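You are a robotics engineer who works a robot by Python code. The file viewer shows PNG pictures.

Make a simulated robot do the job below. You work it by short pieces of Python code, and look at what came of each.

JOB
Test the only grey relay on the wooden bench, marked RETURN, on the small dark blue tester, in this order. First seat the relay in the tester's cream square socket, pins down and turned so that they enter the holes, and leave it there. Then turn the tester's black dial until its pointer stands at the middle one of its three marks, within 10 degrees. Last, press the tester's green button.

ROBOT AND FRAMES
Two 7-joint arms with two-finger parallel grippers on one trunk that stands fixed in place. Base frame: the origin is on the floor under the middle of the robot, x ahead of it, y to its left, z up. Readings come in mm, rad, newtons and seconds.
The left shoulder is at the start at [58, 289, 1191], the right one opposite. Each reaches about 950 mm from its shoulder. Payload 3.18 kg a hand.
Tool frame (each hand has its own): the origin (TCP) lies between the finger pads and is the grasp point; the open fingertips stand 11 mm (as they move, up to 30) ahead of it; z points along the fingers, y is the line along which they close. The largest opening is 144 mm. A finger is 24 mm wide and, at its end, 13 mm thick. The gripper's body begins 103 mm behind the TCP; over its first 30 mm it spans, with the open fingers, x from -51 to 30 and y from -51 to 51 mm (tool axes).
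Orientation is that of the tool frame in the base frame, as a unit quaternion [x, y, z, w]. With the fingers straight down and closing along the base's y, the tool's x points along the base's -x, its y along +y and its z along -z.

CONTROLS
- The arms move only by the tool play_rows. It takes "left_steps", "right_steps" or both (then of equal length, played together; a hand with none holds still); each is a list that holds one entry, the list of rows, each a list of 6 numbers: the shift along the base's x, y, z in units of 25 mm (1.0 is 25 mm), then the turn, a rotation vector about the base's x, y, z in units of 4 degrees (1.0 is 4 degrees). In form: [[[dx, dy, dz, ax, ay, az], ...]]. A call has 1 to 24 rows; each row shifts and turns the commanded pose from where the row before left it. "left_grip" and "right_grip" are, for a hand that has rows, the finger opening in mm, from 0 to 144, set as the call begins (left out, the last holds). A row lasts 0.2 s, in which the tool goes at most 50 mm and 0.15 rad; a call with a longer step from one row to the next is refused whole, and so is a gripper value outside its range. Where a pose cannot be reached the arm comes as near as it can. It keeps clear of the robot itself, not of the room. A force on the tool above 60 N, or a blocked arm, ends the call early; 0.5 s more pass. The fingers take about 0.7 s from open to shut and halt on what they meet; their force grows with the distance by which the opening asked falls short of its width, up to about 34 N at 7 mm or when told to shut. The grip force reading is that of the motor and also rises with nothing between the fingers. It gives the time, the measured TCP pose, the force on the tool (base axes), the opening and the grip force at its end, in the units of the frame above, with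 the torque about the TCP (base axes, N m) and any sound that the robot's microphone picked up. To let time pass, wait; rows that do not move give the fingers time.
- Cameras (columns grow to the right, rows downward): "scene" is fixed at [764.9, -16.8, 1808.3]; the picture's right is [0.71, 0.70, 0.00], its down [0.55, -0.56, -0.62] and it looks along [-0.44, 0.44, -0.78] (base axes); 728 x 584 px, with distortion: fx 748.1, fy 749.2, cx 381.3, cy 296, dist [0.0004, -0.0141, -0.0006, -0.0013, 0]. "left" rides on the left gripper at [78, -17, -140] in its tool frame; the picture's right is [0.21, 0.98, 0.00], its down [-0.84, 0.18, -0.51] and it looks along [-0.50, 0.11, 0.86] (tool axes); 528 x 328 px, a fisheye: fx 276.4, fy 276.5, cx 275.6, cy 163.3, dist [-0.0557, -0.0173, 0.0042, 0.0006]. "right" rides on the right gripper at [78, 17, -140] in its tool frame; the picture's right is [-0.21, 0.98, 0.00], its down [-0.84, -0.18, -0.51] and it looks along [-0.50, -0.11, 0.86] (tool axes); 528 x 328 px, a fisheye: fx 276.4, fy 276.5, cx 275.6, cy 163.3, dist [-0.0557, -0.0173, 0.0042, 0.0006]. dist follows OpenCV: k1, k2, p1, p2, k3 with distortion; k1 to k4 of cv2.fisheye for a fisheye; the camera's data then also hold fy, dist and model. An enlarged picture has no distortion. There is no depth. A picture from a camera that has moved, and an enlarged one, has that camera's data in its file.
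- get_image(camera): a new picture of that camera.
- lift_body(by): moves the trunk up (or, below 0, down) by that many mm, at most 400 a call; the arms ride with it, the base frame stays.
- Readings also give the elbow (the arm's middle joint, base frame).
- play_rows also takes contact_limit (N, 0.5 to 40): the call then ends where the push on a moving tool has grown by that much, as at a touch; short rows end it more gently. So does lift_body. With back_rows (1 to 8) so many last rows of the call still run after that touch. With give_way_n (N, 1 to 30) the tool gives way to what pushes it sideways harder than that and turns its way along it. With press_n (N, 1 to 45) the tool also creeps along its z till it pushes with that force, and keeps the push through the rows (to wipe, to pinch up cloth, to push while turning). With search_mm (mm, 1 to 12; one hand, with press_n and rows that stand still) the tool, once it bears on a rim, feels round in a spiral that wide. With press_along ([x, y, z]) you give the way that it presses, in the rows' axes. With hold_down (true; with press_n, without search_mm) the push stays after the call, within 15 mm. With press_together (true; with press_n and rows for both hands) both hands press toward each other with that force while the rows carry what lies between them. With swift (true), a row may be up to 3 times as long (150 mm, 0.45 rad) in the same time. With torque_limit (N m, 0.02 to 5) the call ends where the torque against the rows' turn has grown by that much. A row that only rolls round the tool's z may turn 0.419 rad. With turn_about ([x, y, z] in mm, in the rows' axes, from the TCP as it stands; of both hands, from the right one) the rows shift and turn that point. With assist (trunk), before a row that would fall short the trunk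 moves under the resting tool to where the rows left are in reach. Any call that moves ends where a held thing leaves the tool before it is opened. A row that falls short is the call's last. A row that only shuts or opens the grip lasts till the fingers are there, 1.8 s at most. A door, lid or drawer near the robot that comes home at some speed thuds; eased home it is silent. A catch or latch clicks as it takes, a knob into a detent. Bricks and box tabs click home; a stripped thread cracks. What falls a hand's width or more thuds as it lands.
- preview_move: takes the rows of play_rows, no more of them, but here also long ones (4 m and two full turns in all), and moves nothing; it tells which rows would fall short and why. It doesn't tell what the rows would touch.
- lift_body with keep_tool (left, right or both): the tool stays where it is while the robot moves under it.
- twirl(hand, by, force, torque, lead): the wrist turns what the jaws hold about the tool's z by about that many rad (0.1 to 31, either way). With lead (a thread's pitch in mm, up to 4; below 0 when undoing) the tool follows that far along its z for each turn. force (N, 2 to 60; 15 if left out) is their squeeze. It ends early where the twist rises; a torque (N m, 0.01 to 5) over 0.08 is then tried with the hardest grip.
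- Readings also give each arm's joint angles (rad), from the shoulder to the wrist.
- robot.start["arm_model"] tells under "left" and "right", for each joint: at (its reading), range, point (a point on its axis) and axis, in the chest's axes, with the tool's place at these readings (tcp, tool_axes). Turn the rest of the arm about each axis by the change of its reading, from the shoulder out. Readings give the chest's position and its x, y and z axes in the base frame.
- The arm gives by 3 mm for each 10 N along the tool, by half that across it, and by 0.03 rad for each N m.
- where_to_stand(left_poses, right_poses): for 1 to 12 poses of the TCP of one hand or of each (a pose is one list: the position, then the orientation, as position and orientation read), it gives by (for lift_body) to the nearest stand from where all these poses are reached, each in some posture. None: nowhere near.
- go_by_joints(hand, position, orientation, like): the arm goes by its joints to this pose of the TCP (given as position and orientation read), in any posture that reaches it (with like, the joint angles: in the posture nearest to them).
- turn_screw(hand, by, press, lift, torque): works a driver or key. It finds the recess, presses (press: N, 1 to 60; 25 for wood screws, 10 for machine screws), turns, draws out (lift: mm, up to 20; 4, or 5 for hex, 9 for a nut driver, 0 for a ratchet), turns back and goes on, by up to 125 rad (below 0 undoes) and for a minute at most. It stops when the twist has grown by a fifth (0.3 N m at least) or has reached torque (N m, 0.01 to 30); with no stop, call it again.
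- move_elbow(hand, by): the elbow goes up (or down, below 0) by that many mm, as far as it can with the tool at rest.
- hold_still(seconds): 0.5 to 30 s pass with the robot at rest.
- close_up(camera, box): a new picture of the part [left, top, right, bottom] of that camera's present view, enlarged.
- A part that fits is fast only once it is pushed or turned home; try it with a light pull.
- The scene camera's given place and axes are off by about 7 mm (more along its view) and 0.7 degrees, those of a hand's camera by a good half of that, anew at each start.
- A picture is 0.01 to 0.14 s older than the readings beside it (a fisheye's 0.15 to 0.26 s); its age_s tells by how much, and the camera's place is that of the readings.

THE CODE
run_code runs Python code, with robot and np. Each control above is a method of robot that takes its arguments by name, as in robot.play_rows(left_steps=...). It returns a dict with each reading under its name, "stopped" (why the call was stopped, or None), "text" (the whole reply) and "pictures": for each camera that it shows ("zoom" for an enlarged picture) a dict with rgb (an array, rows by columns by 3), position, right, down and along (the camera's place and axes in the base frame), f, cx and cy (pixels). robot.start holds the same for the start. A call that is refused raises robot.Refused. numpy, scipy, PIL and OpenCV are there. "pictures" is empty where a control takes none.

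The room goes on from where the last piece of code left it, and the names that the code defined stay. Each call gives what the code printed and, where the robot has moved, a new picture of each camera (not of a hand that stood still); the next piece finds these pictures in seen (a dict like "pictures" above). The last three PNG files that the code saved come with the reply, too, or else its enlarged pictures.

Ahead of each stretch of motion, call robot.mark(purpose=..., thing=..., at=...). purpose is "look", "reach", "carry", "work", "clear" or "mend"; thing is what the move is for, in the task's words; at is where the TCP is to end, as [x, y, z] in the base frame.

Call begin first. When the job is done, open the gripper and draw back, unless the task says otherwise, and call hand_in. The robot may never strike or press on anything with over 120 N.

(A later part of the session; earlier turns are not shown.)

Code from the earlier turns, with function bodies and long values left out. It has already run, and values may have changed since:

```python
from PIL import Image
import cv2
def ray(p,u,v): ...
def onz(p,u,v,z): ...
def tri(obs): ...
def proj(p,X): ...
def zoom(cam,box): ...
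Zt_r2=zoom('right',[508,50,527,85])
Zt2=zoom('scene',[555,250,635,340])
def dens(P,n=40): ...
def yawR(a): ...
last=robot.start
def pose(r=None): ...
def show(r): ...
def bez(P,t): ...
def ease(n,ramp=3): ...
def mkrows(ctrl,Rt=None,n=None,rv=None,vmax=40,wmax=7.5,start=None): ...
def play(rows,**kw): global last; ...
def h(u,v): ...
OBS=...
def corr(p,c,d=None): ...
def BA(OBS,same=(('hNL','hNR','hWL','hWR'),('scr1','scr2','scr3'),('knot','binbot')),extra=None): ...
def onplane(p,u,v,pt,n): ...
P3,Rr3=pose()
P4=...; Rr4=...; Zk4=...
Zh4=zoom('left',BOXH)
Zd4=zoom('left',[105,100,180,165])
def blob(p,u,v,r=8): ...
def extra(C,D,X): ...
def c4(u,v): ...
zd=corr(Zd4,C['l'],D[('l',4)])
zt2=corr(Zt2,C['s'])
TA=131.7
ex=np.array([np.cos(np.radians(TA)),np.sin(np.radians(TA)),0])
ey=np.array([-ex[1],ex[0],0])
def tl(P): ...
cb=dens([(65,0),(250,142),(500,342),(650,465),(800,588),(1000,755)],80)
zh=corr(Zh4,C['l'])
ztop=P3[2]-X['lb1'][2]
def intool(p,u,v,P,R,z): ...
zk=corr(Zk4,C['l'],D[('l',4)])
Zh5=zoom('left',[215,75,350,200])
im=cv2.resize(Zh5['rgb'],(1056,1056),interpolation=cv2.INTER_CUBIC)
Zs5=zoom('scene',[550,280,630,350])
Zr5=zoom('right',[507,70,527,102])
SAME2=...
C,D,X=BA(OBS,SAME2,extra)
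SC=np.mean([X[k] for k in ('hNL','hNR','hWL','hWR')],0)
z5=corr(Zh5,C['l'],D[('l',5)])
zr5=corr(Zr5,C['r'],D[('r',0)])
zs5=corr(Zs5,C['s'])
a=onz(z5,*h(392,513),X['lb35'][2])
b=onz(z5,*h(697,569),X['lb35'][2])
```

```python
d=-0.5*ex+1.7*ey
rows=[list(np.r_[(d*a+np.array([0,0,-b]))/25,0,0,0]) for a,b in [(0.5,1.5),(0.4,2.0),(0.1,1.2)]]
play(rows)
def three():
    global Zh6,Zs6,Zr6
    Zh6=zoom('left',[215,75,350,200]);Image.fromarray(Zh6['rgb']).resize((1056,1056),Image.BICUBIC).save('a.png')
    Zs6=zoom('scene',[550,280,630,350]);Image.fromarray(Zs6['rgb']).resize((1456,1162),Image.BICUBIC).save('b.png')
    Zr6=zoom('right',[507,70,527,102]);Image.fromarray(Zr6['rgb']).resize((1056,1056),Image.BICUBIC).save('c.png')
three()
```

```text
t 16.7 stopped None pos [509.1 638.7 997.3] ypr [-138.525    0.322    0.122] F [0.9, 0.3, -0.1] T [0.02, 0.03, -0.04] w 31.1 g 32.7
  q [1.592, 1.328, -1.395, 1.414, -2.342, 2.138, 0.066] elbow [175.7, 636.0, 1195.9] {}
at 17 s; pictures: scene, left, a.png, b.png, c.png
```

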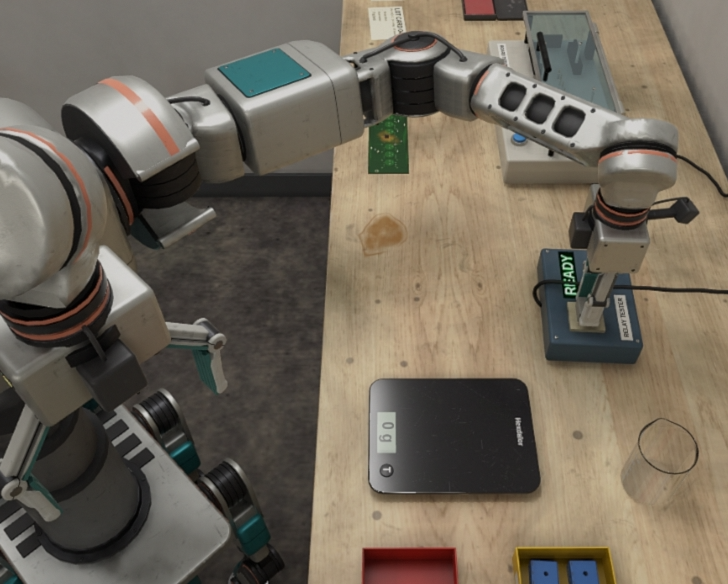

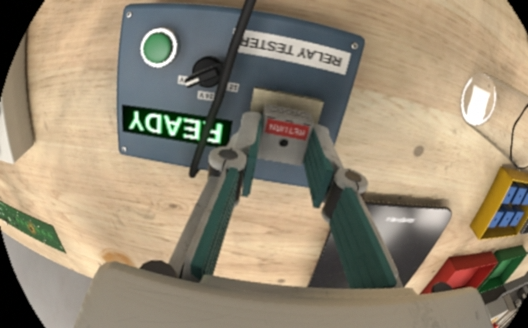

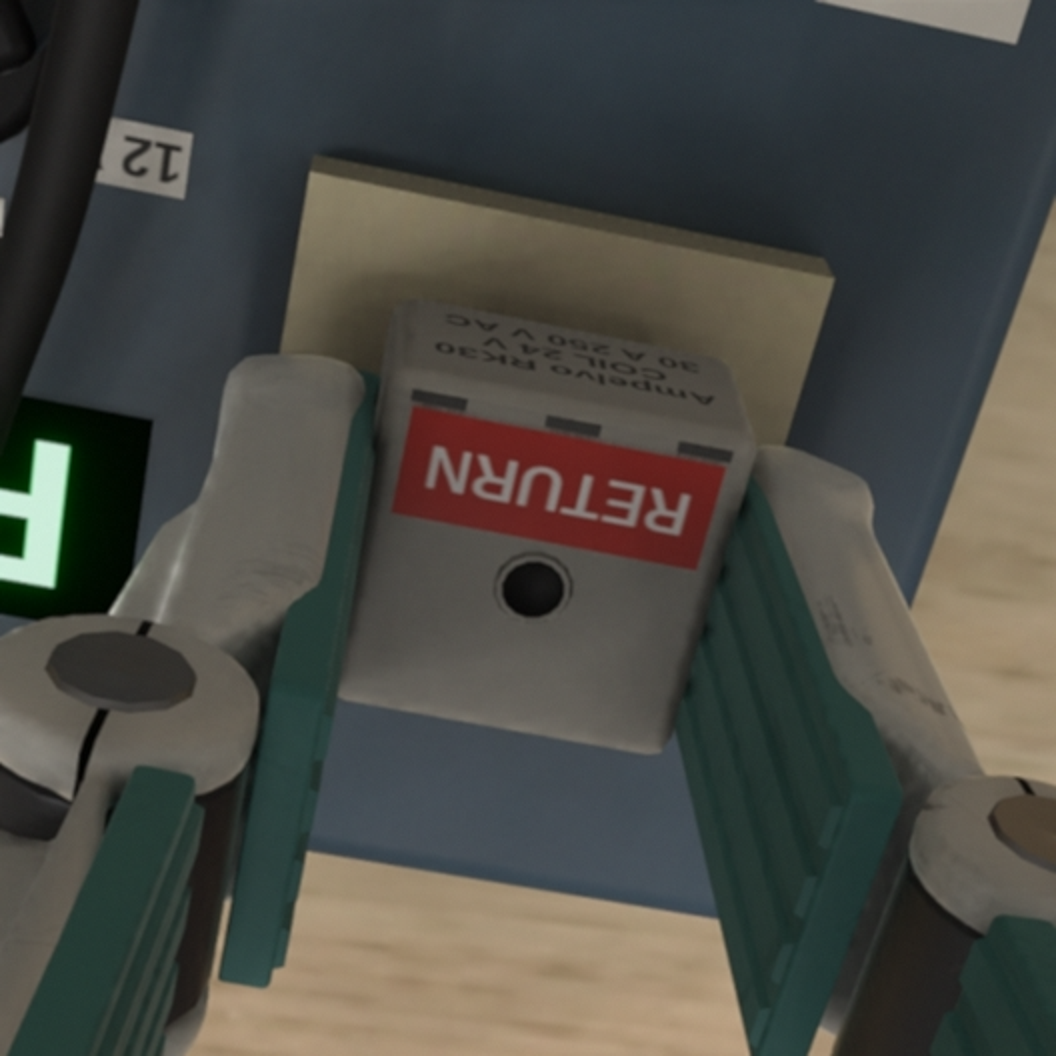

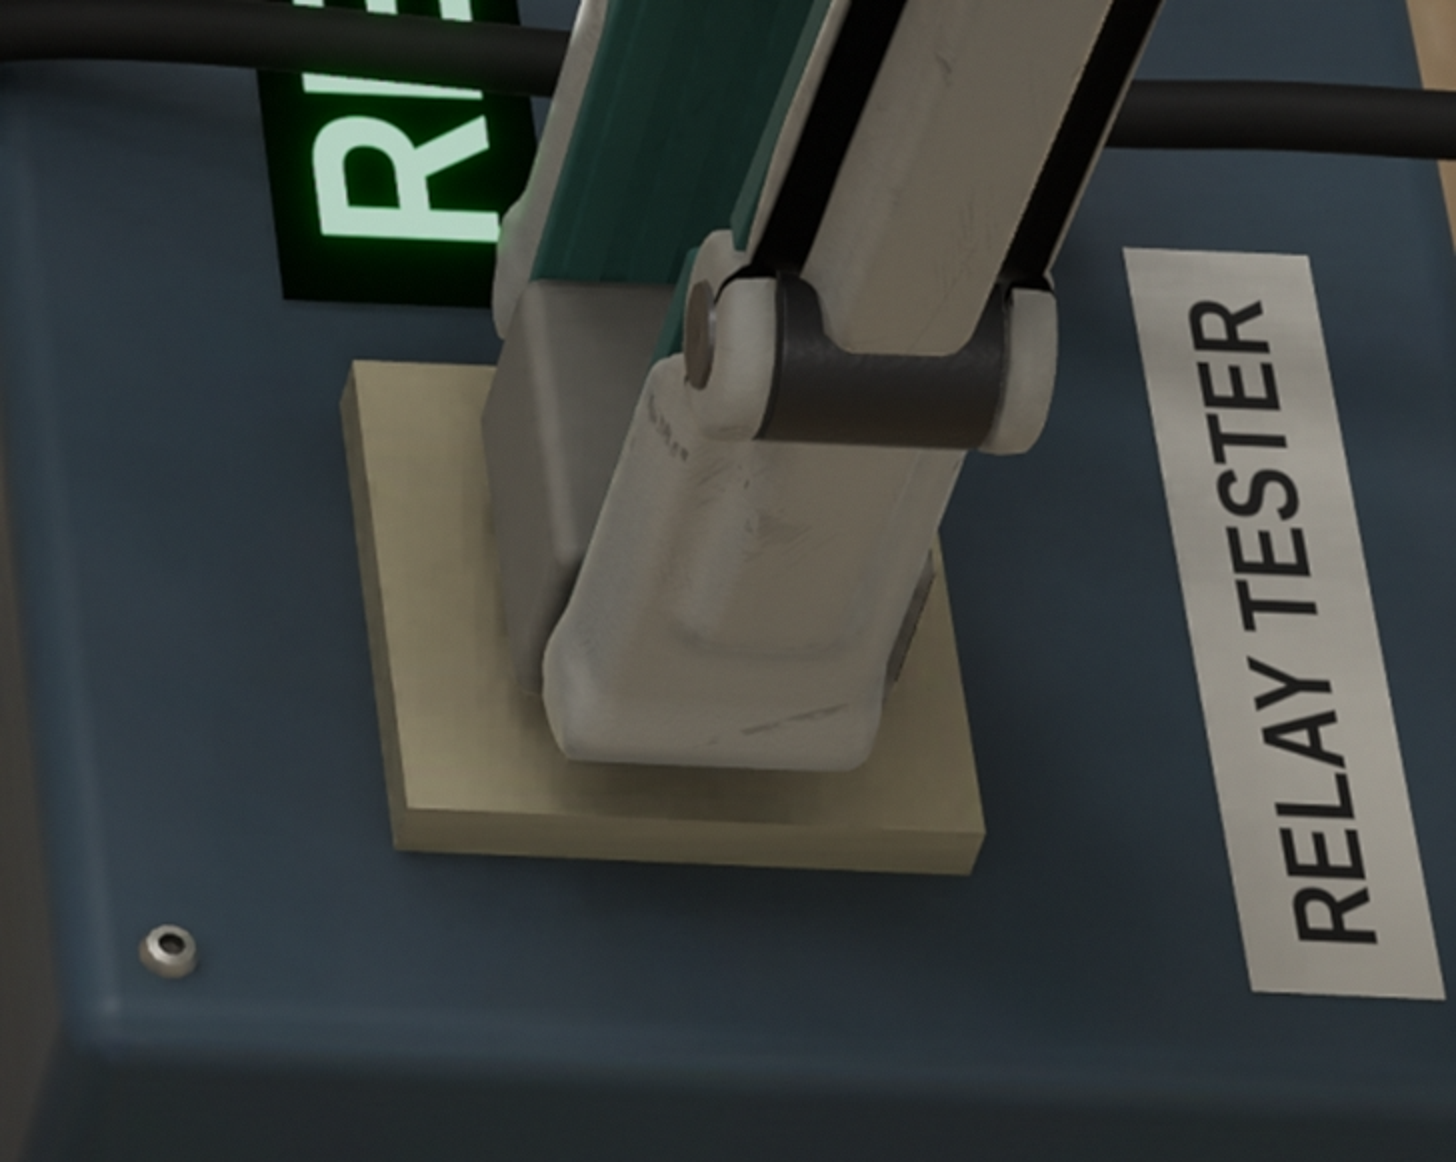

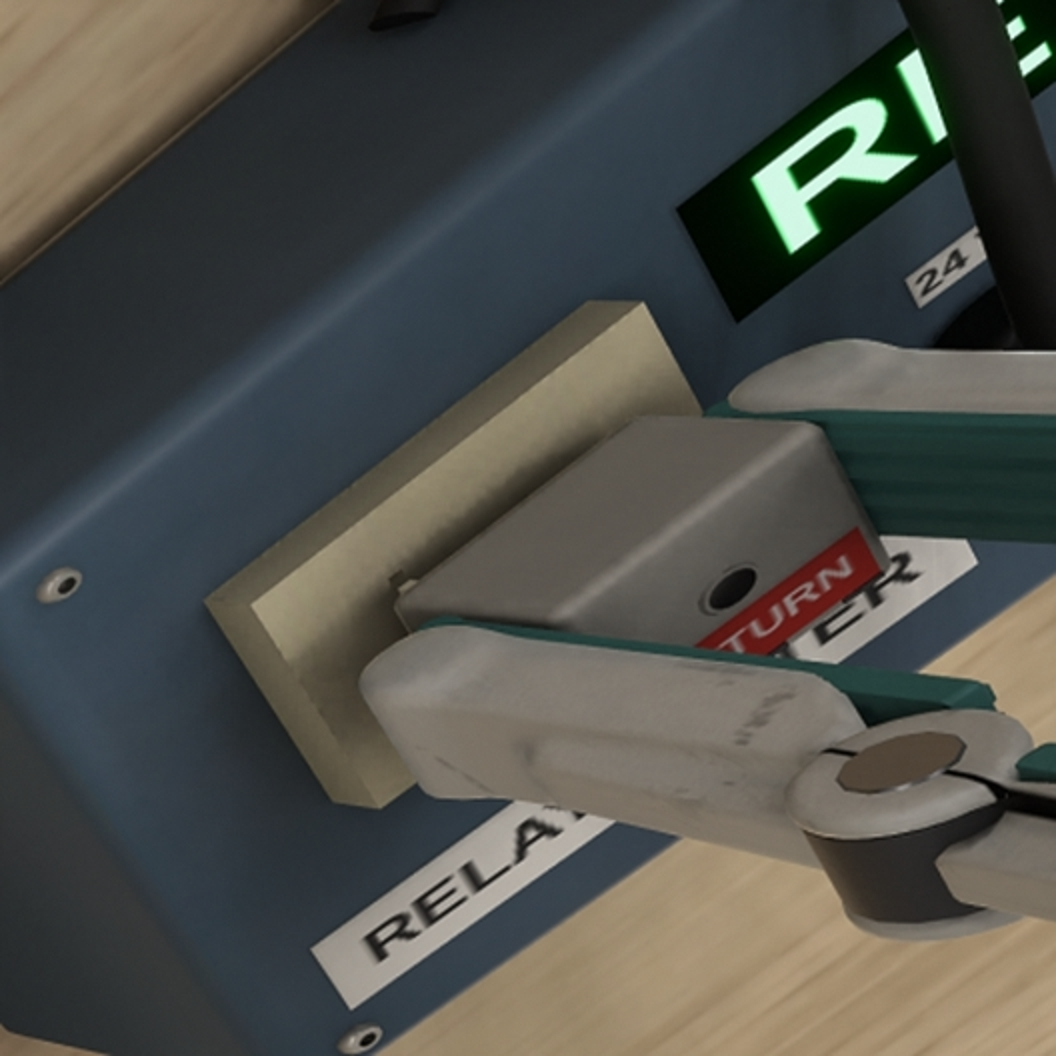

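```python
def relpos(Zh,Zr,cFR,cNR,dotl,cFLr,cNRr,dotr):
    zl=corr(Zh,C['l']);zr=corr(Zr,C['r'],D[('r',0)])
    a=onz(zl,*h(*cFR),SC[2]);b=onz(zl,*h(*cNR),SC[2])
    print('edge len',np.linalg.norm(a-b),'off',tl(a)-tl(X['cFR']),tl(b)-tl(X['cNR']))
    zl['position']=zl['position']+((X['cFR']-a)+(X['cNR']-b))/2
    a=onz(zr,*h(*cFLr),SC[2]);b=onz(zr,*h(*cNRr),SC[2])
    zr['position']=zr['position']+((X['cFL']-a)+(X['cNR']-b))/2
    P,e=tri([(zl,*h(*dotl)),(zr,*h(*dotr))]);print('dot',tl(P),e)
relpos(Zh5,Zr5,(319.5,180),(831.5,280.5),(534,589),(643,300),(380,806),(786,591))
relpos(Zh6,Zr6,(310,170),(834.5,278.5),(534,589),(644,302),(380,808),(733,589))
```

```text
edge len 47.83491290569262 off [0.291 0.388 0.003] [0.341 0.305 0.005]
dot [  0.558  -1.706 989.824] [0.2, 0.2]
edge len 48.190966103003085 off [1.239 1.054 0.003] [0.932 1.394 0.005]
dot [ -0.46    0.025 985.78 ] [0.0, 0.0]
at 17 s; pictures: none, as the robot has not moved
```

```python
robot.mark(purpose='work',thing="relay into the tester's cream square socket",at=[509,639,991.5])
d=0.3*ex
rows=[list(np.r_[(d*a+np.array([0,0,-b]))/25,0,0,0]) for a,b in [(1,1.0)]+[(0,1.0)]*7]
play(rows,contact_limit=10);print(last['text'])
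three()
```

```text
t 18.6 stopped stopped in row 7 (left hand): the force on the tool changed by as much as was asked; the commanded pose now lies on the row's line, as far along as the tool got pos [508.4 639.2 996.7] ypr [-138.418    0.214    0.081] F [-1.9, -1.1, 1.8] T [0.0, 0.04, 0.05] w 31.1 g 32.7
  q [1.588, 1.326, -1.395, 1.408, -2.34, 2.14, 0.065] elbow [174.9, 634.9, 1197.0] {}
time_s: 18.6
left_position: [508.4, 639.2, 996.7]
left_orientation: [0.935, 0.355, 0.002, 0.0]
left_contact_force: [-1.9, -1.1, 1.8]
left_ft_torque: [0.0, 0.04, 0.05]
left_gripper_width: 31.1
left_grasp_force: 32.7
left_joint angles: [1.588, 1.326, -1.395, 1.408, -2.34, 2.14, 0.065]
left_elbow: [174.9, 634.9, 1197.0]
right_position: [415.8, 44.1, 1268.8]
right_orientation: [0.0, 1.0, 0.0, 0.0]
right_contact_force: [0.9, -0.2, -0.1]
right_ft_torque: [0.01, -0.05, 0.01]
right_gripper_width: 143.8
right_grasp_force: 0.0
right_joint angles: [2.461, 0.024, -1.731, 1.33, -1.401, 2.049, -2.553]
right_elbow: [301.7, -266.6, 1464.7]
left joints allow a turn about the tool's z of: [3.142, -3.142]
trunk travel left (down, up): [-273.0, 97.0]
chest position: [37.4, -0.6, 1192.6]
chest axes: [[0.9994, 0.0, -0.0351], [0.0, 1.0, 0.0003], [0.0351, -0.0003, 0.9994]]
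stopped in row 7 (left hand): the force on the tool changed by as much as was asked; the commanded pose now lies on the row's line, as far along as the tool got
at 19 s; pictures: scene, a.png, b.png, c.png
```

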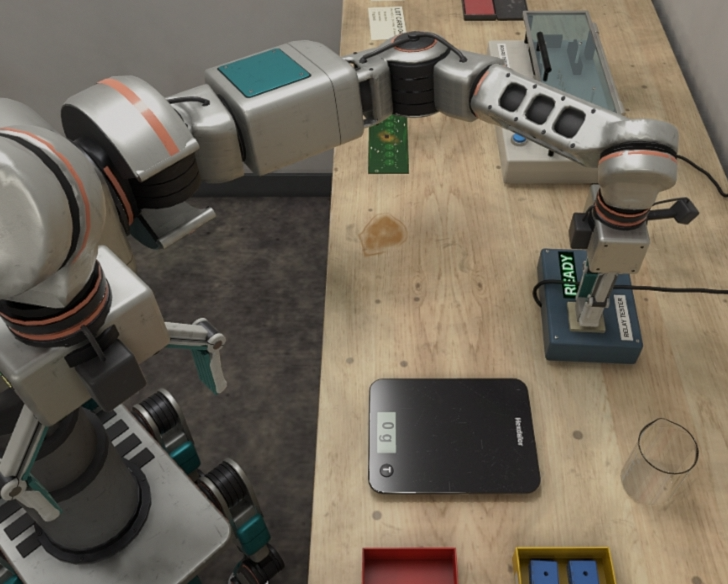

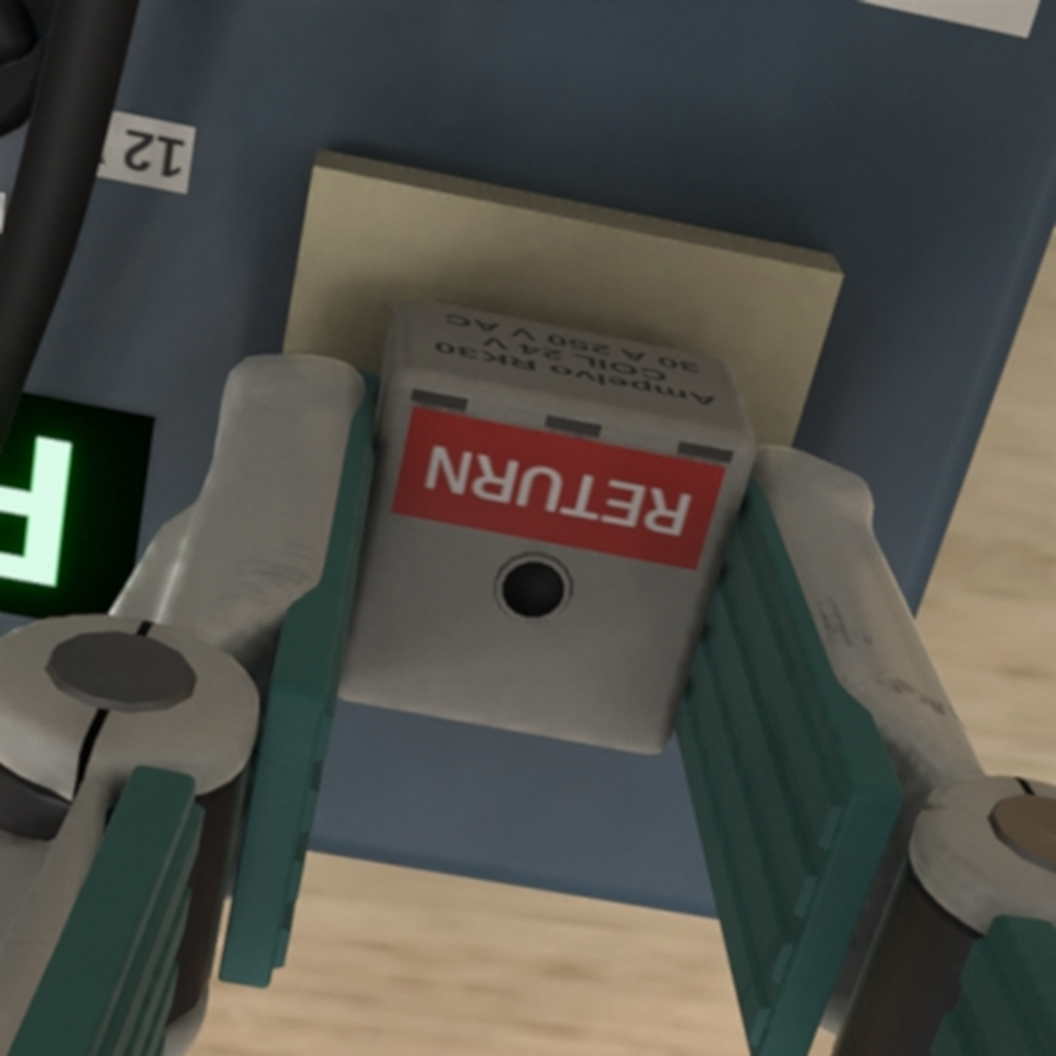

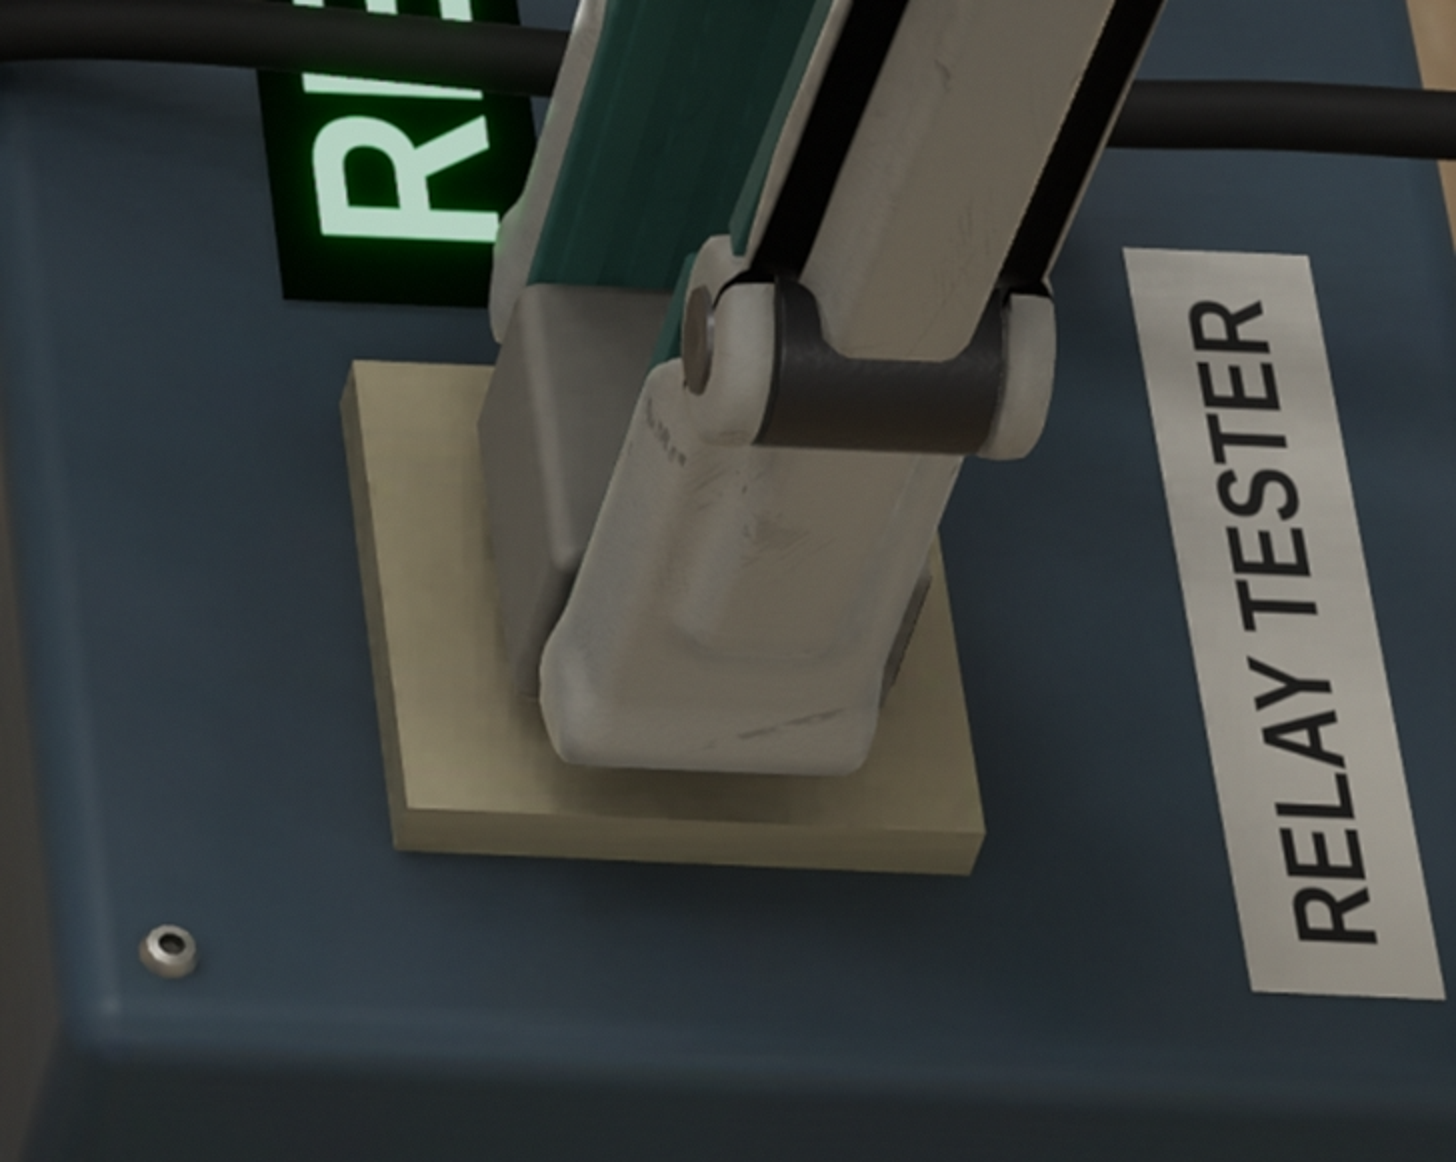

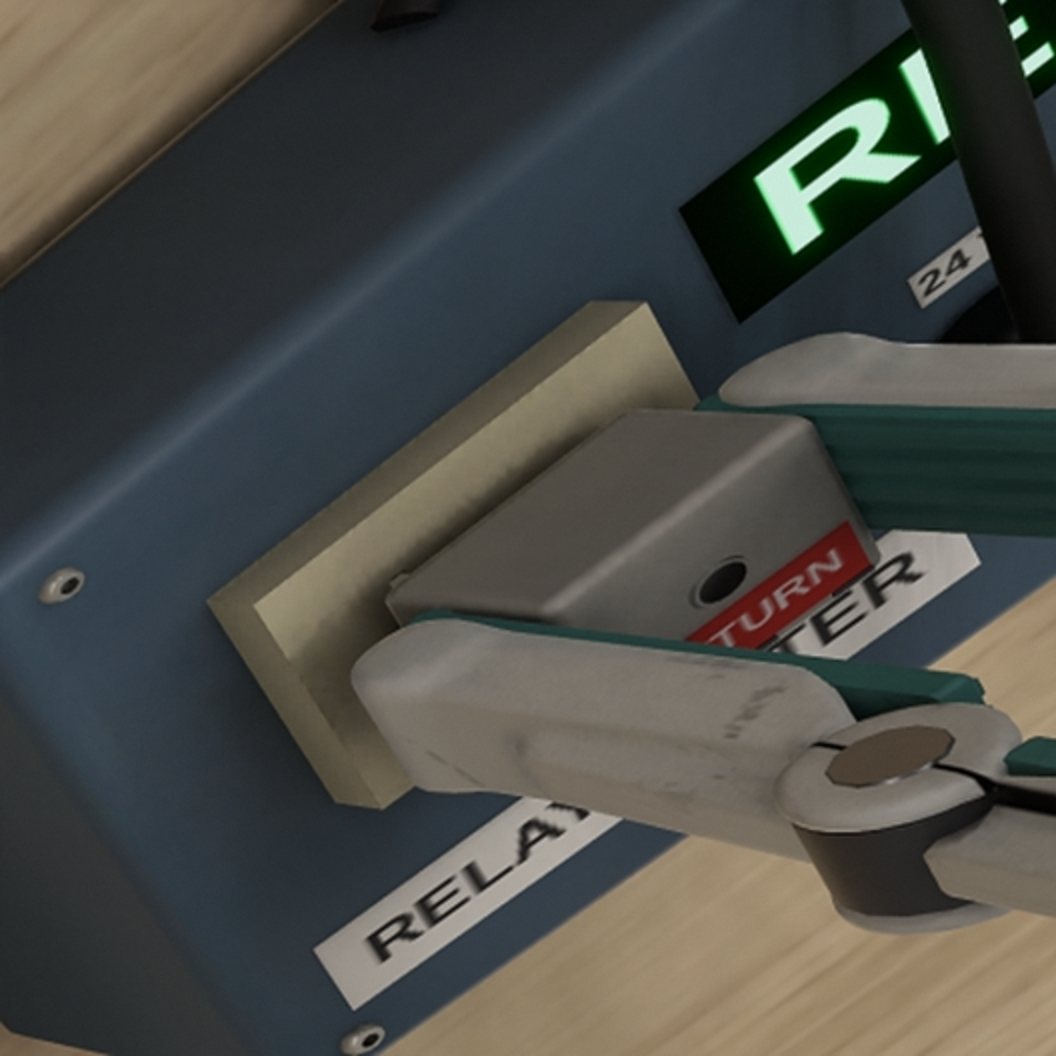

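```python
relpos(Zh6,Zr6,(314,165),(843,275),(534,589),(647,303),(383,809),(722,582))
robot.mark(purpose='work',thing="relay into the tester's cream square socket",at=[508.7,639.3,992.7])
play([[0,0,0,0,0,0]]*3,press_n=18,search_mm=1.5);print(last['text'].splitlines()[-3:])
three()
```

```text
edge len 48.18688727170382 off [ 0.676 -1.309  0.003] [ 0.374 -0.896  0.005]
dot [ -0.144   0.956 984.237] [0.1, 0.1]
t 35.7 stopped None pos [508.5 639.6 993.8] ypr [-138.781    0.188   -0.174] F [5.3, -5.8, 7.3] T [-0.2, -0.06, 0.17] w 31.1 g 32.7
  q [1.562, 1.328, -1.372, 1.412, -2.346, 2.133, 0.059] elbow [176.4, 633.4, 1192.0] {}
['trunk travel left (down, up): [-273.0, 97.0]', 'chest position: [36.1, -0.5, 1192.3]', 'chest axes: [[0.9994, 0.0, -0.0354], [0.0, 1.0, 0.0011], [0.0354, -0.0011, 0.9994]]']
at 36 s; pictures: scene, left, a.png, b.png, c.png
```

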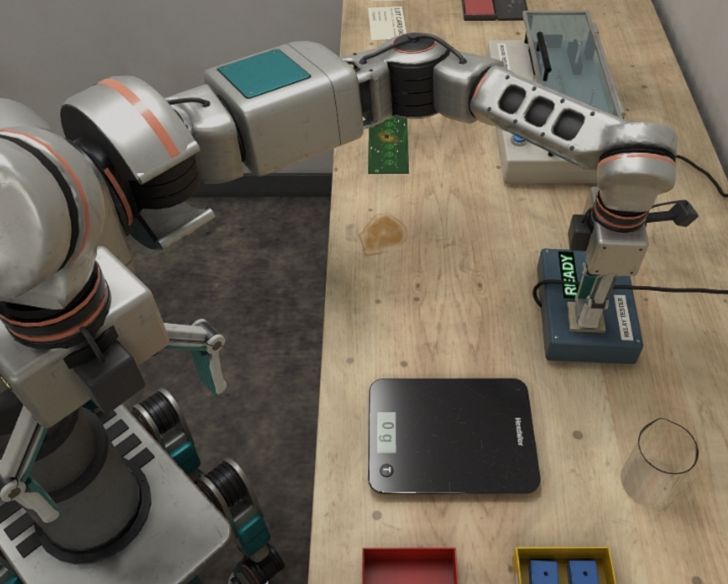

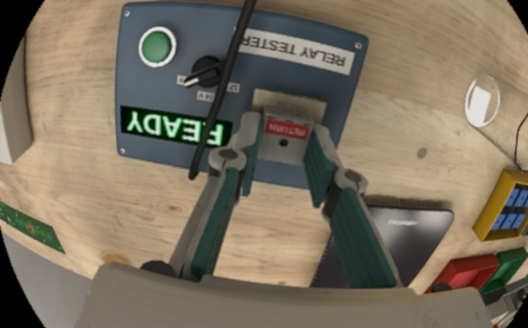

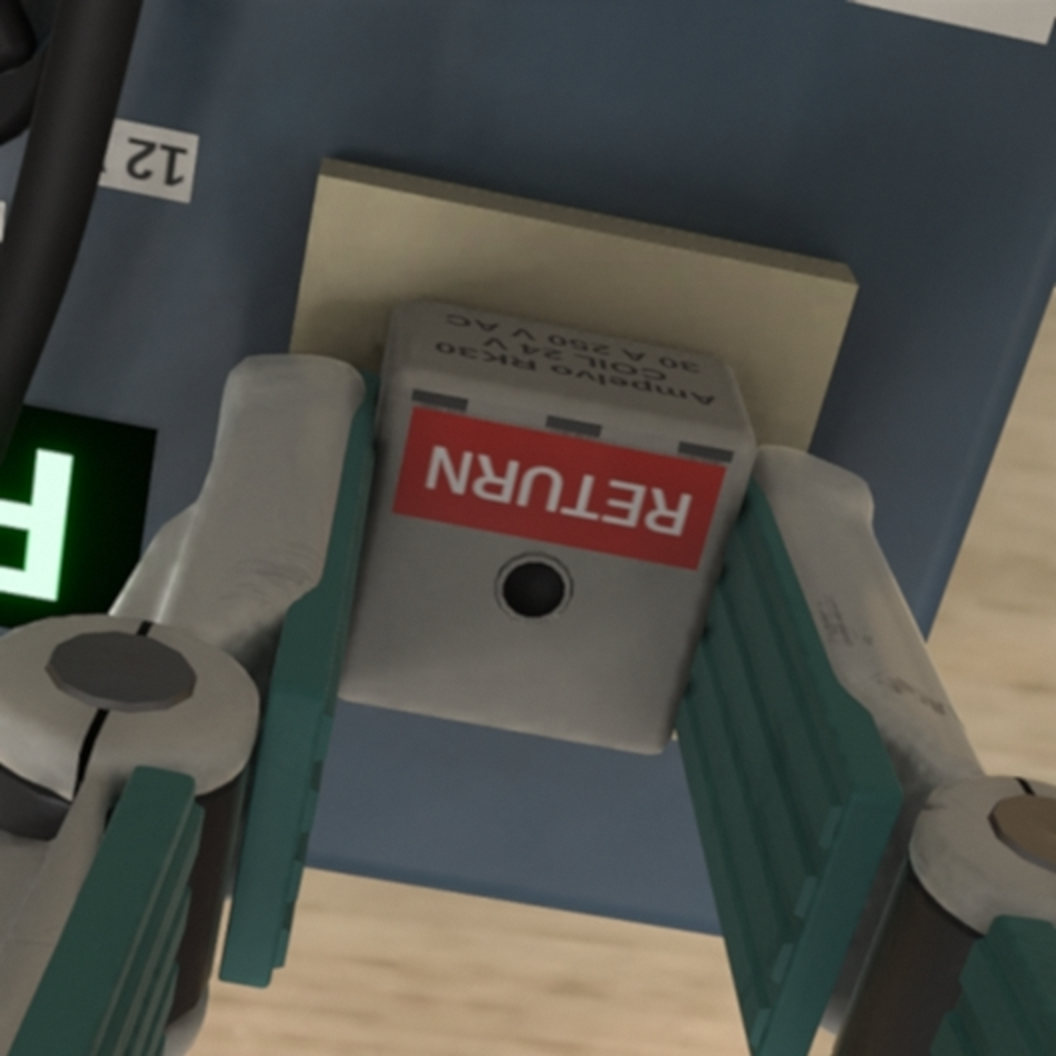

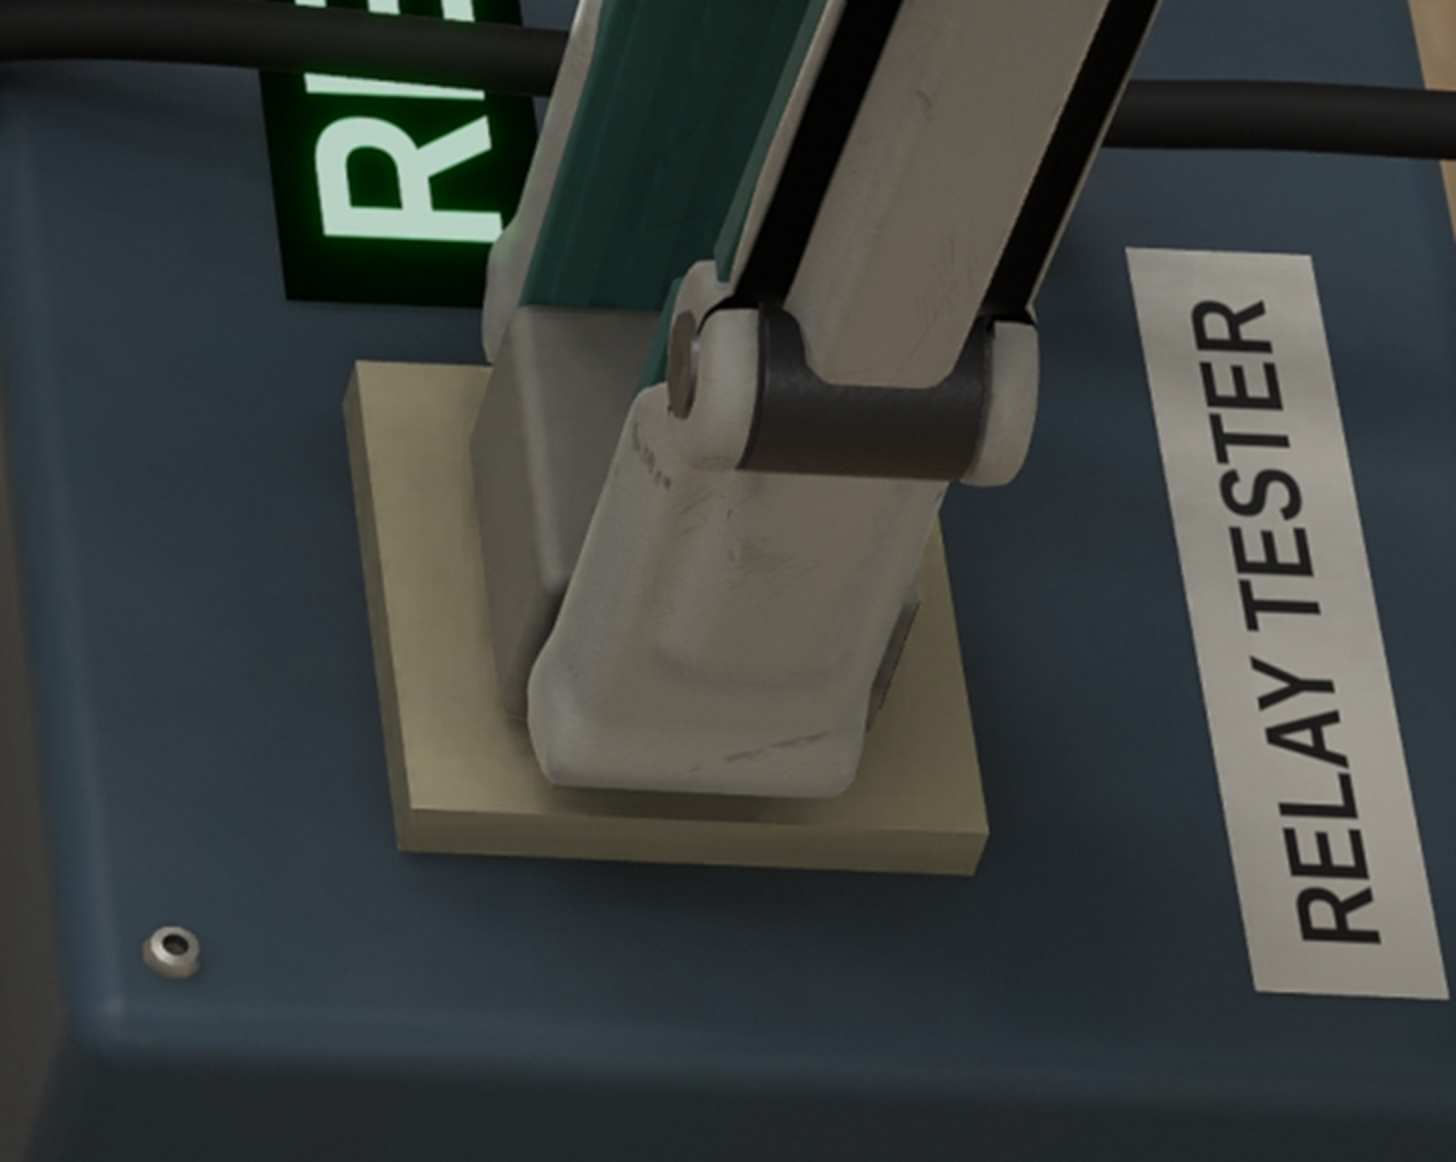

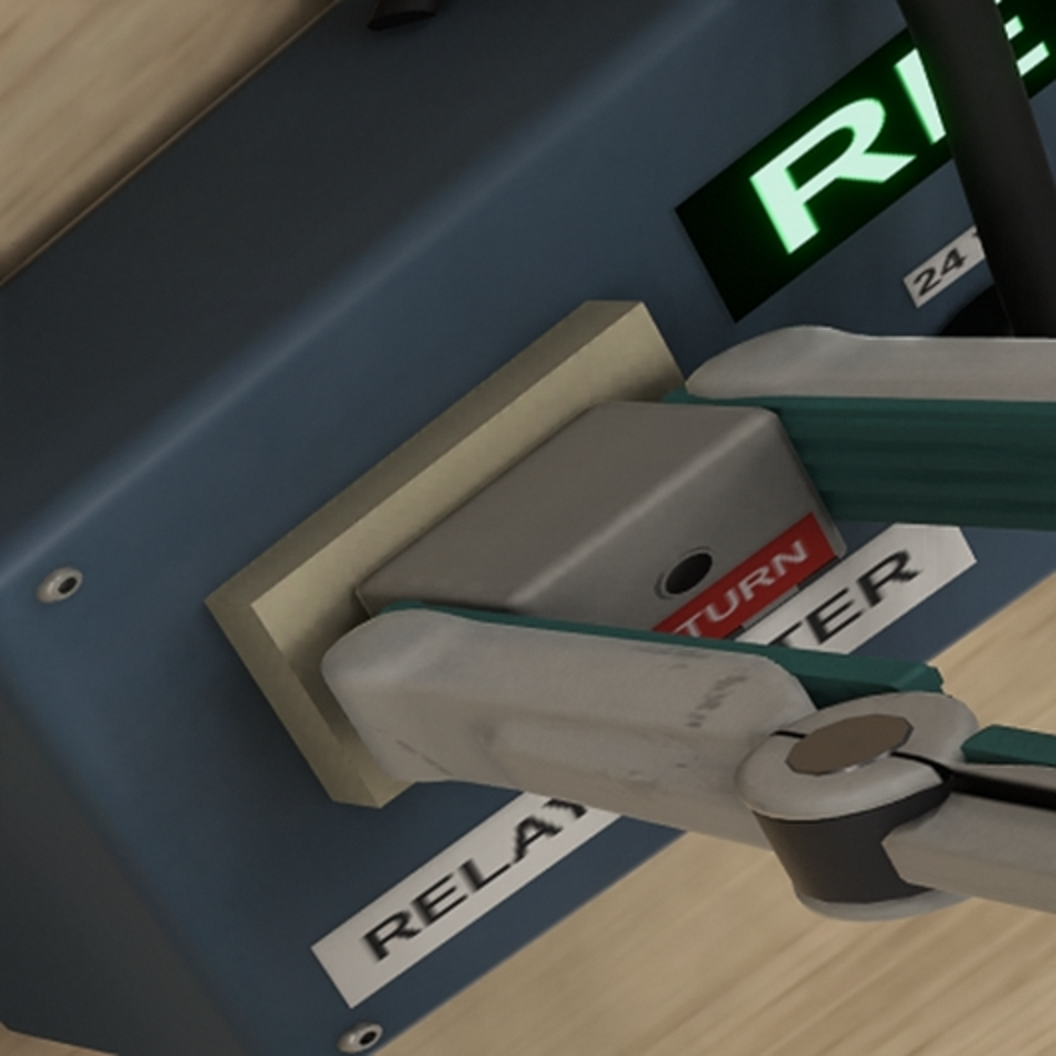

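```python
print(last['text'])
relpos(Zh6,Zr6,(319,174),(858,285),(534,589),(641,302),(379,807),(687,571))
zr=corr(Zr6,C['r'],D[('r',0)]);zs=corr(Zs6,C['s'])
for z in (960.3,961,962): print(z,tl(onz(zr,*h(400,556),z)),tl(onz(zr,*h(570,424),z)),tl(onz(zs,*h(470,445),z)),tl(onz(zs,*h(498,690),z)))
```

```text
time_s: 35.7
left_position: [508.5, 639.6, 993.8]
left_orientation: [0.936, 0.352, 0.001, -0.002]
left_contact_force: [5.3, -5.8, 7.3]
left_mean force: [0.68, -2.08, 7.97]
left_ft_torque: [-0.2, -0.06, 0.17]
left_gripper_width: 31.1
left_grasp_force: 32.7
left_joint angles: [1.562, 1.328, -1.372, 1.412, -2.346, 2.133, 0.059]
left_elbow: [176.4, 633.4, 1192.0]
right_position: [415.3, 45.1, 1268.9]
right_orientation: [0.0, 1.0, 0.0, 0.0]
right_contact_force: [0.4, -0.1, -0.6]
right_mean force: [0.03, 0.05, 0.04]
right_ft_torque: [0.0, 0.04, -0.02]
right_gripper_width: 143.8
right_grasp_force: 0.0
right_joint angles: [2.461, 0.024, -1.731, 1.33, -1.401, 2.049, -2.553]
right_elbow: [301.7, -266.6, 1464.7]
left joints allow a turn about the tool's z of: [3.142, -3.142]
the left tool went since the first touch: [-0.3, 0.4, -3.6]
trunk travel left (down, up): [-273.0, 97.0]
chest position: [36.1, -0.5, 1192.3]
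chest axes: [[0.9994, 0.0, -0.0354], [0.0, 1.0, 0.0011], [0.0354, -0.0011, 0.9994]]
edge len 48.12628771572012 off [-0.769 -0.635  0.003] [-1.009 -0.015  0.005]
dot [  0.559   1.298 980.504] [0.1, 0.1]
960.3 [ -6.562  13.635 960.3  ] [ 14.44   14.007 960.3  ] [ 15.076  14.816 960.3  ] [-11.29   15.059 960.3  ]
961 [ -7.044  14.406 961.   ] [ 13.926  14.778 961.   ] [ 14.519  15.006 961.   ] [-11.825  15.249 961.   ]
962 [ -7.732  15.508 962.   ] [ 13.191  15.879 962.   ] [ 13.724  15.279 962.   ] [-12.589  15.521 962.   ]
at 36 s; pictures: none, as the robot has not moved
```

```python
robot.mark(purpose='work',thing="relay into the tester's cream square socket",at=[508.9,639.1,993.3])
d=-1.2*ex
rows=[list(np.r_[(d*a+np.array([0,0,-b]))/25,0,0,0]) for a,b in [(0.7,0.6),(0.3,1.6),(0,1.6)]]+[[0]*6]*2
play(rows);print(last['left_mean force'])
three()
```

```text
t 36.7 stopped None pos [508.6 639.5 993.8] ypr [-139.037    0.375   -0.349] F [3.2, -4.2, 15.9] T [-0.13, 0.08, 0.06] w 31.1 g 32.9
  q [1.562, 1.326, -1.374, 1.408, -2.347, 2.133, 0.056] elbow [174.6, 632.0, 1193.1] {}
[3.25, -3.68, 15.53]
at 37 s; pictures: scene, a.png, b.png, c.png
```

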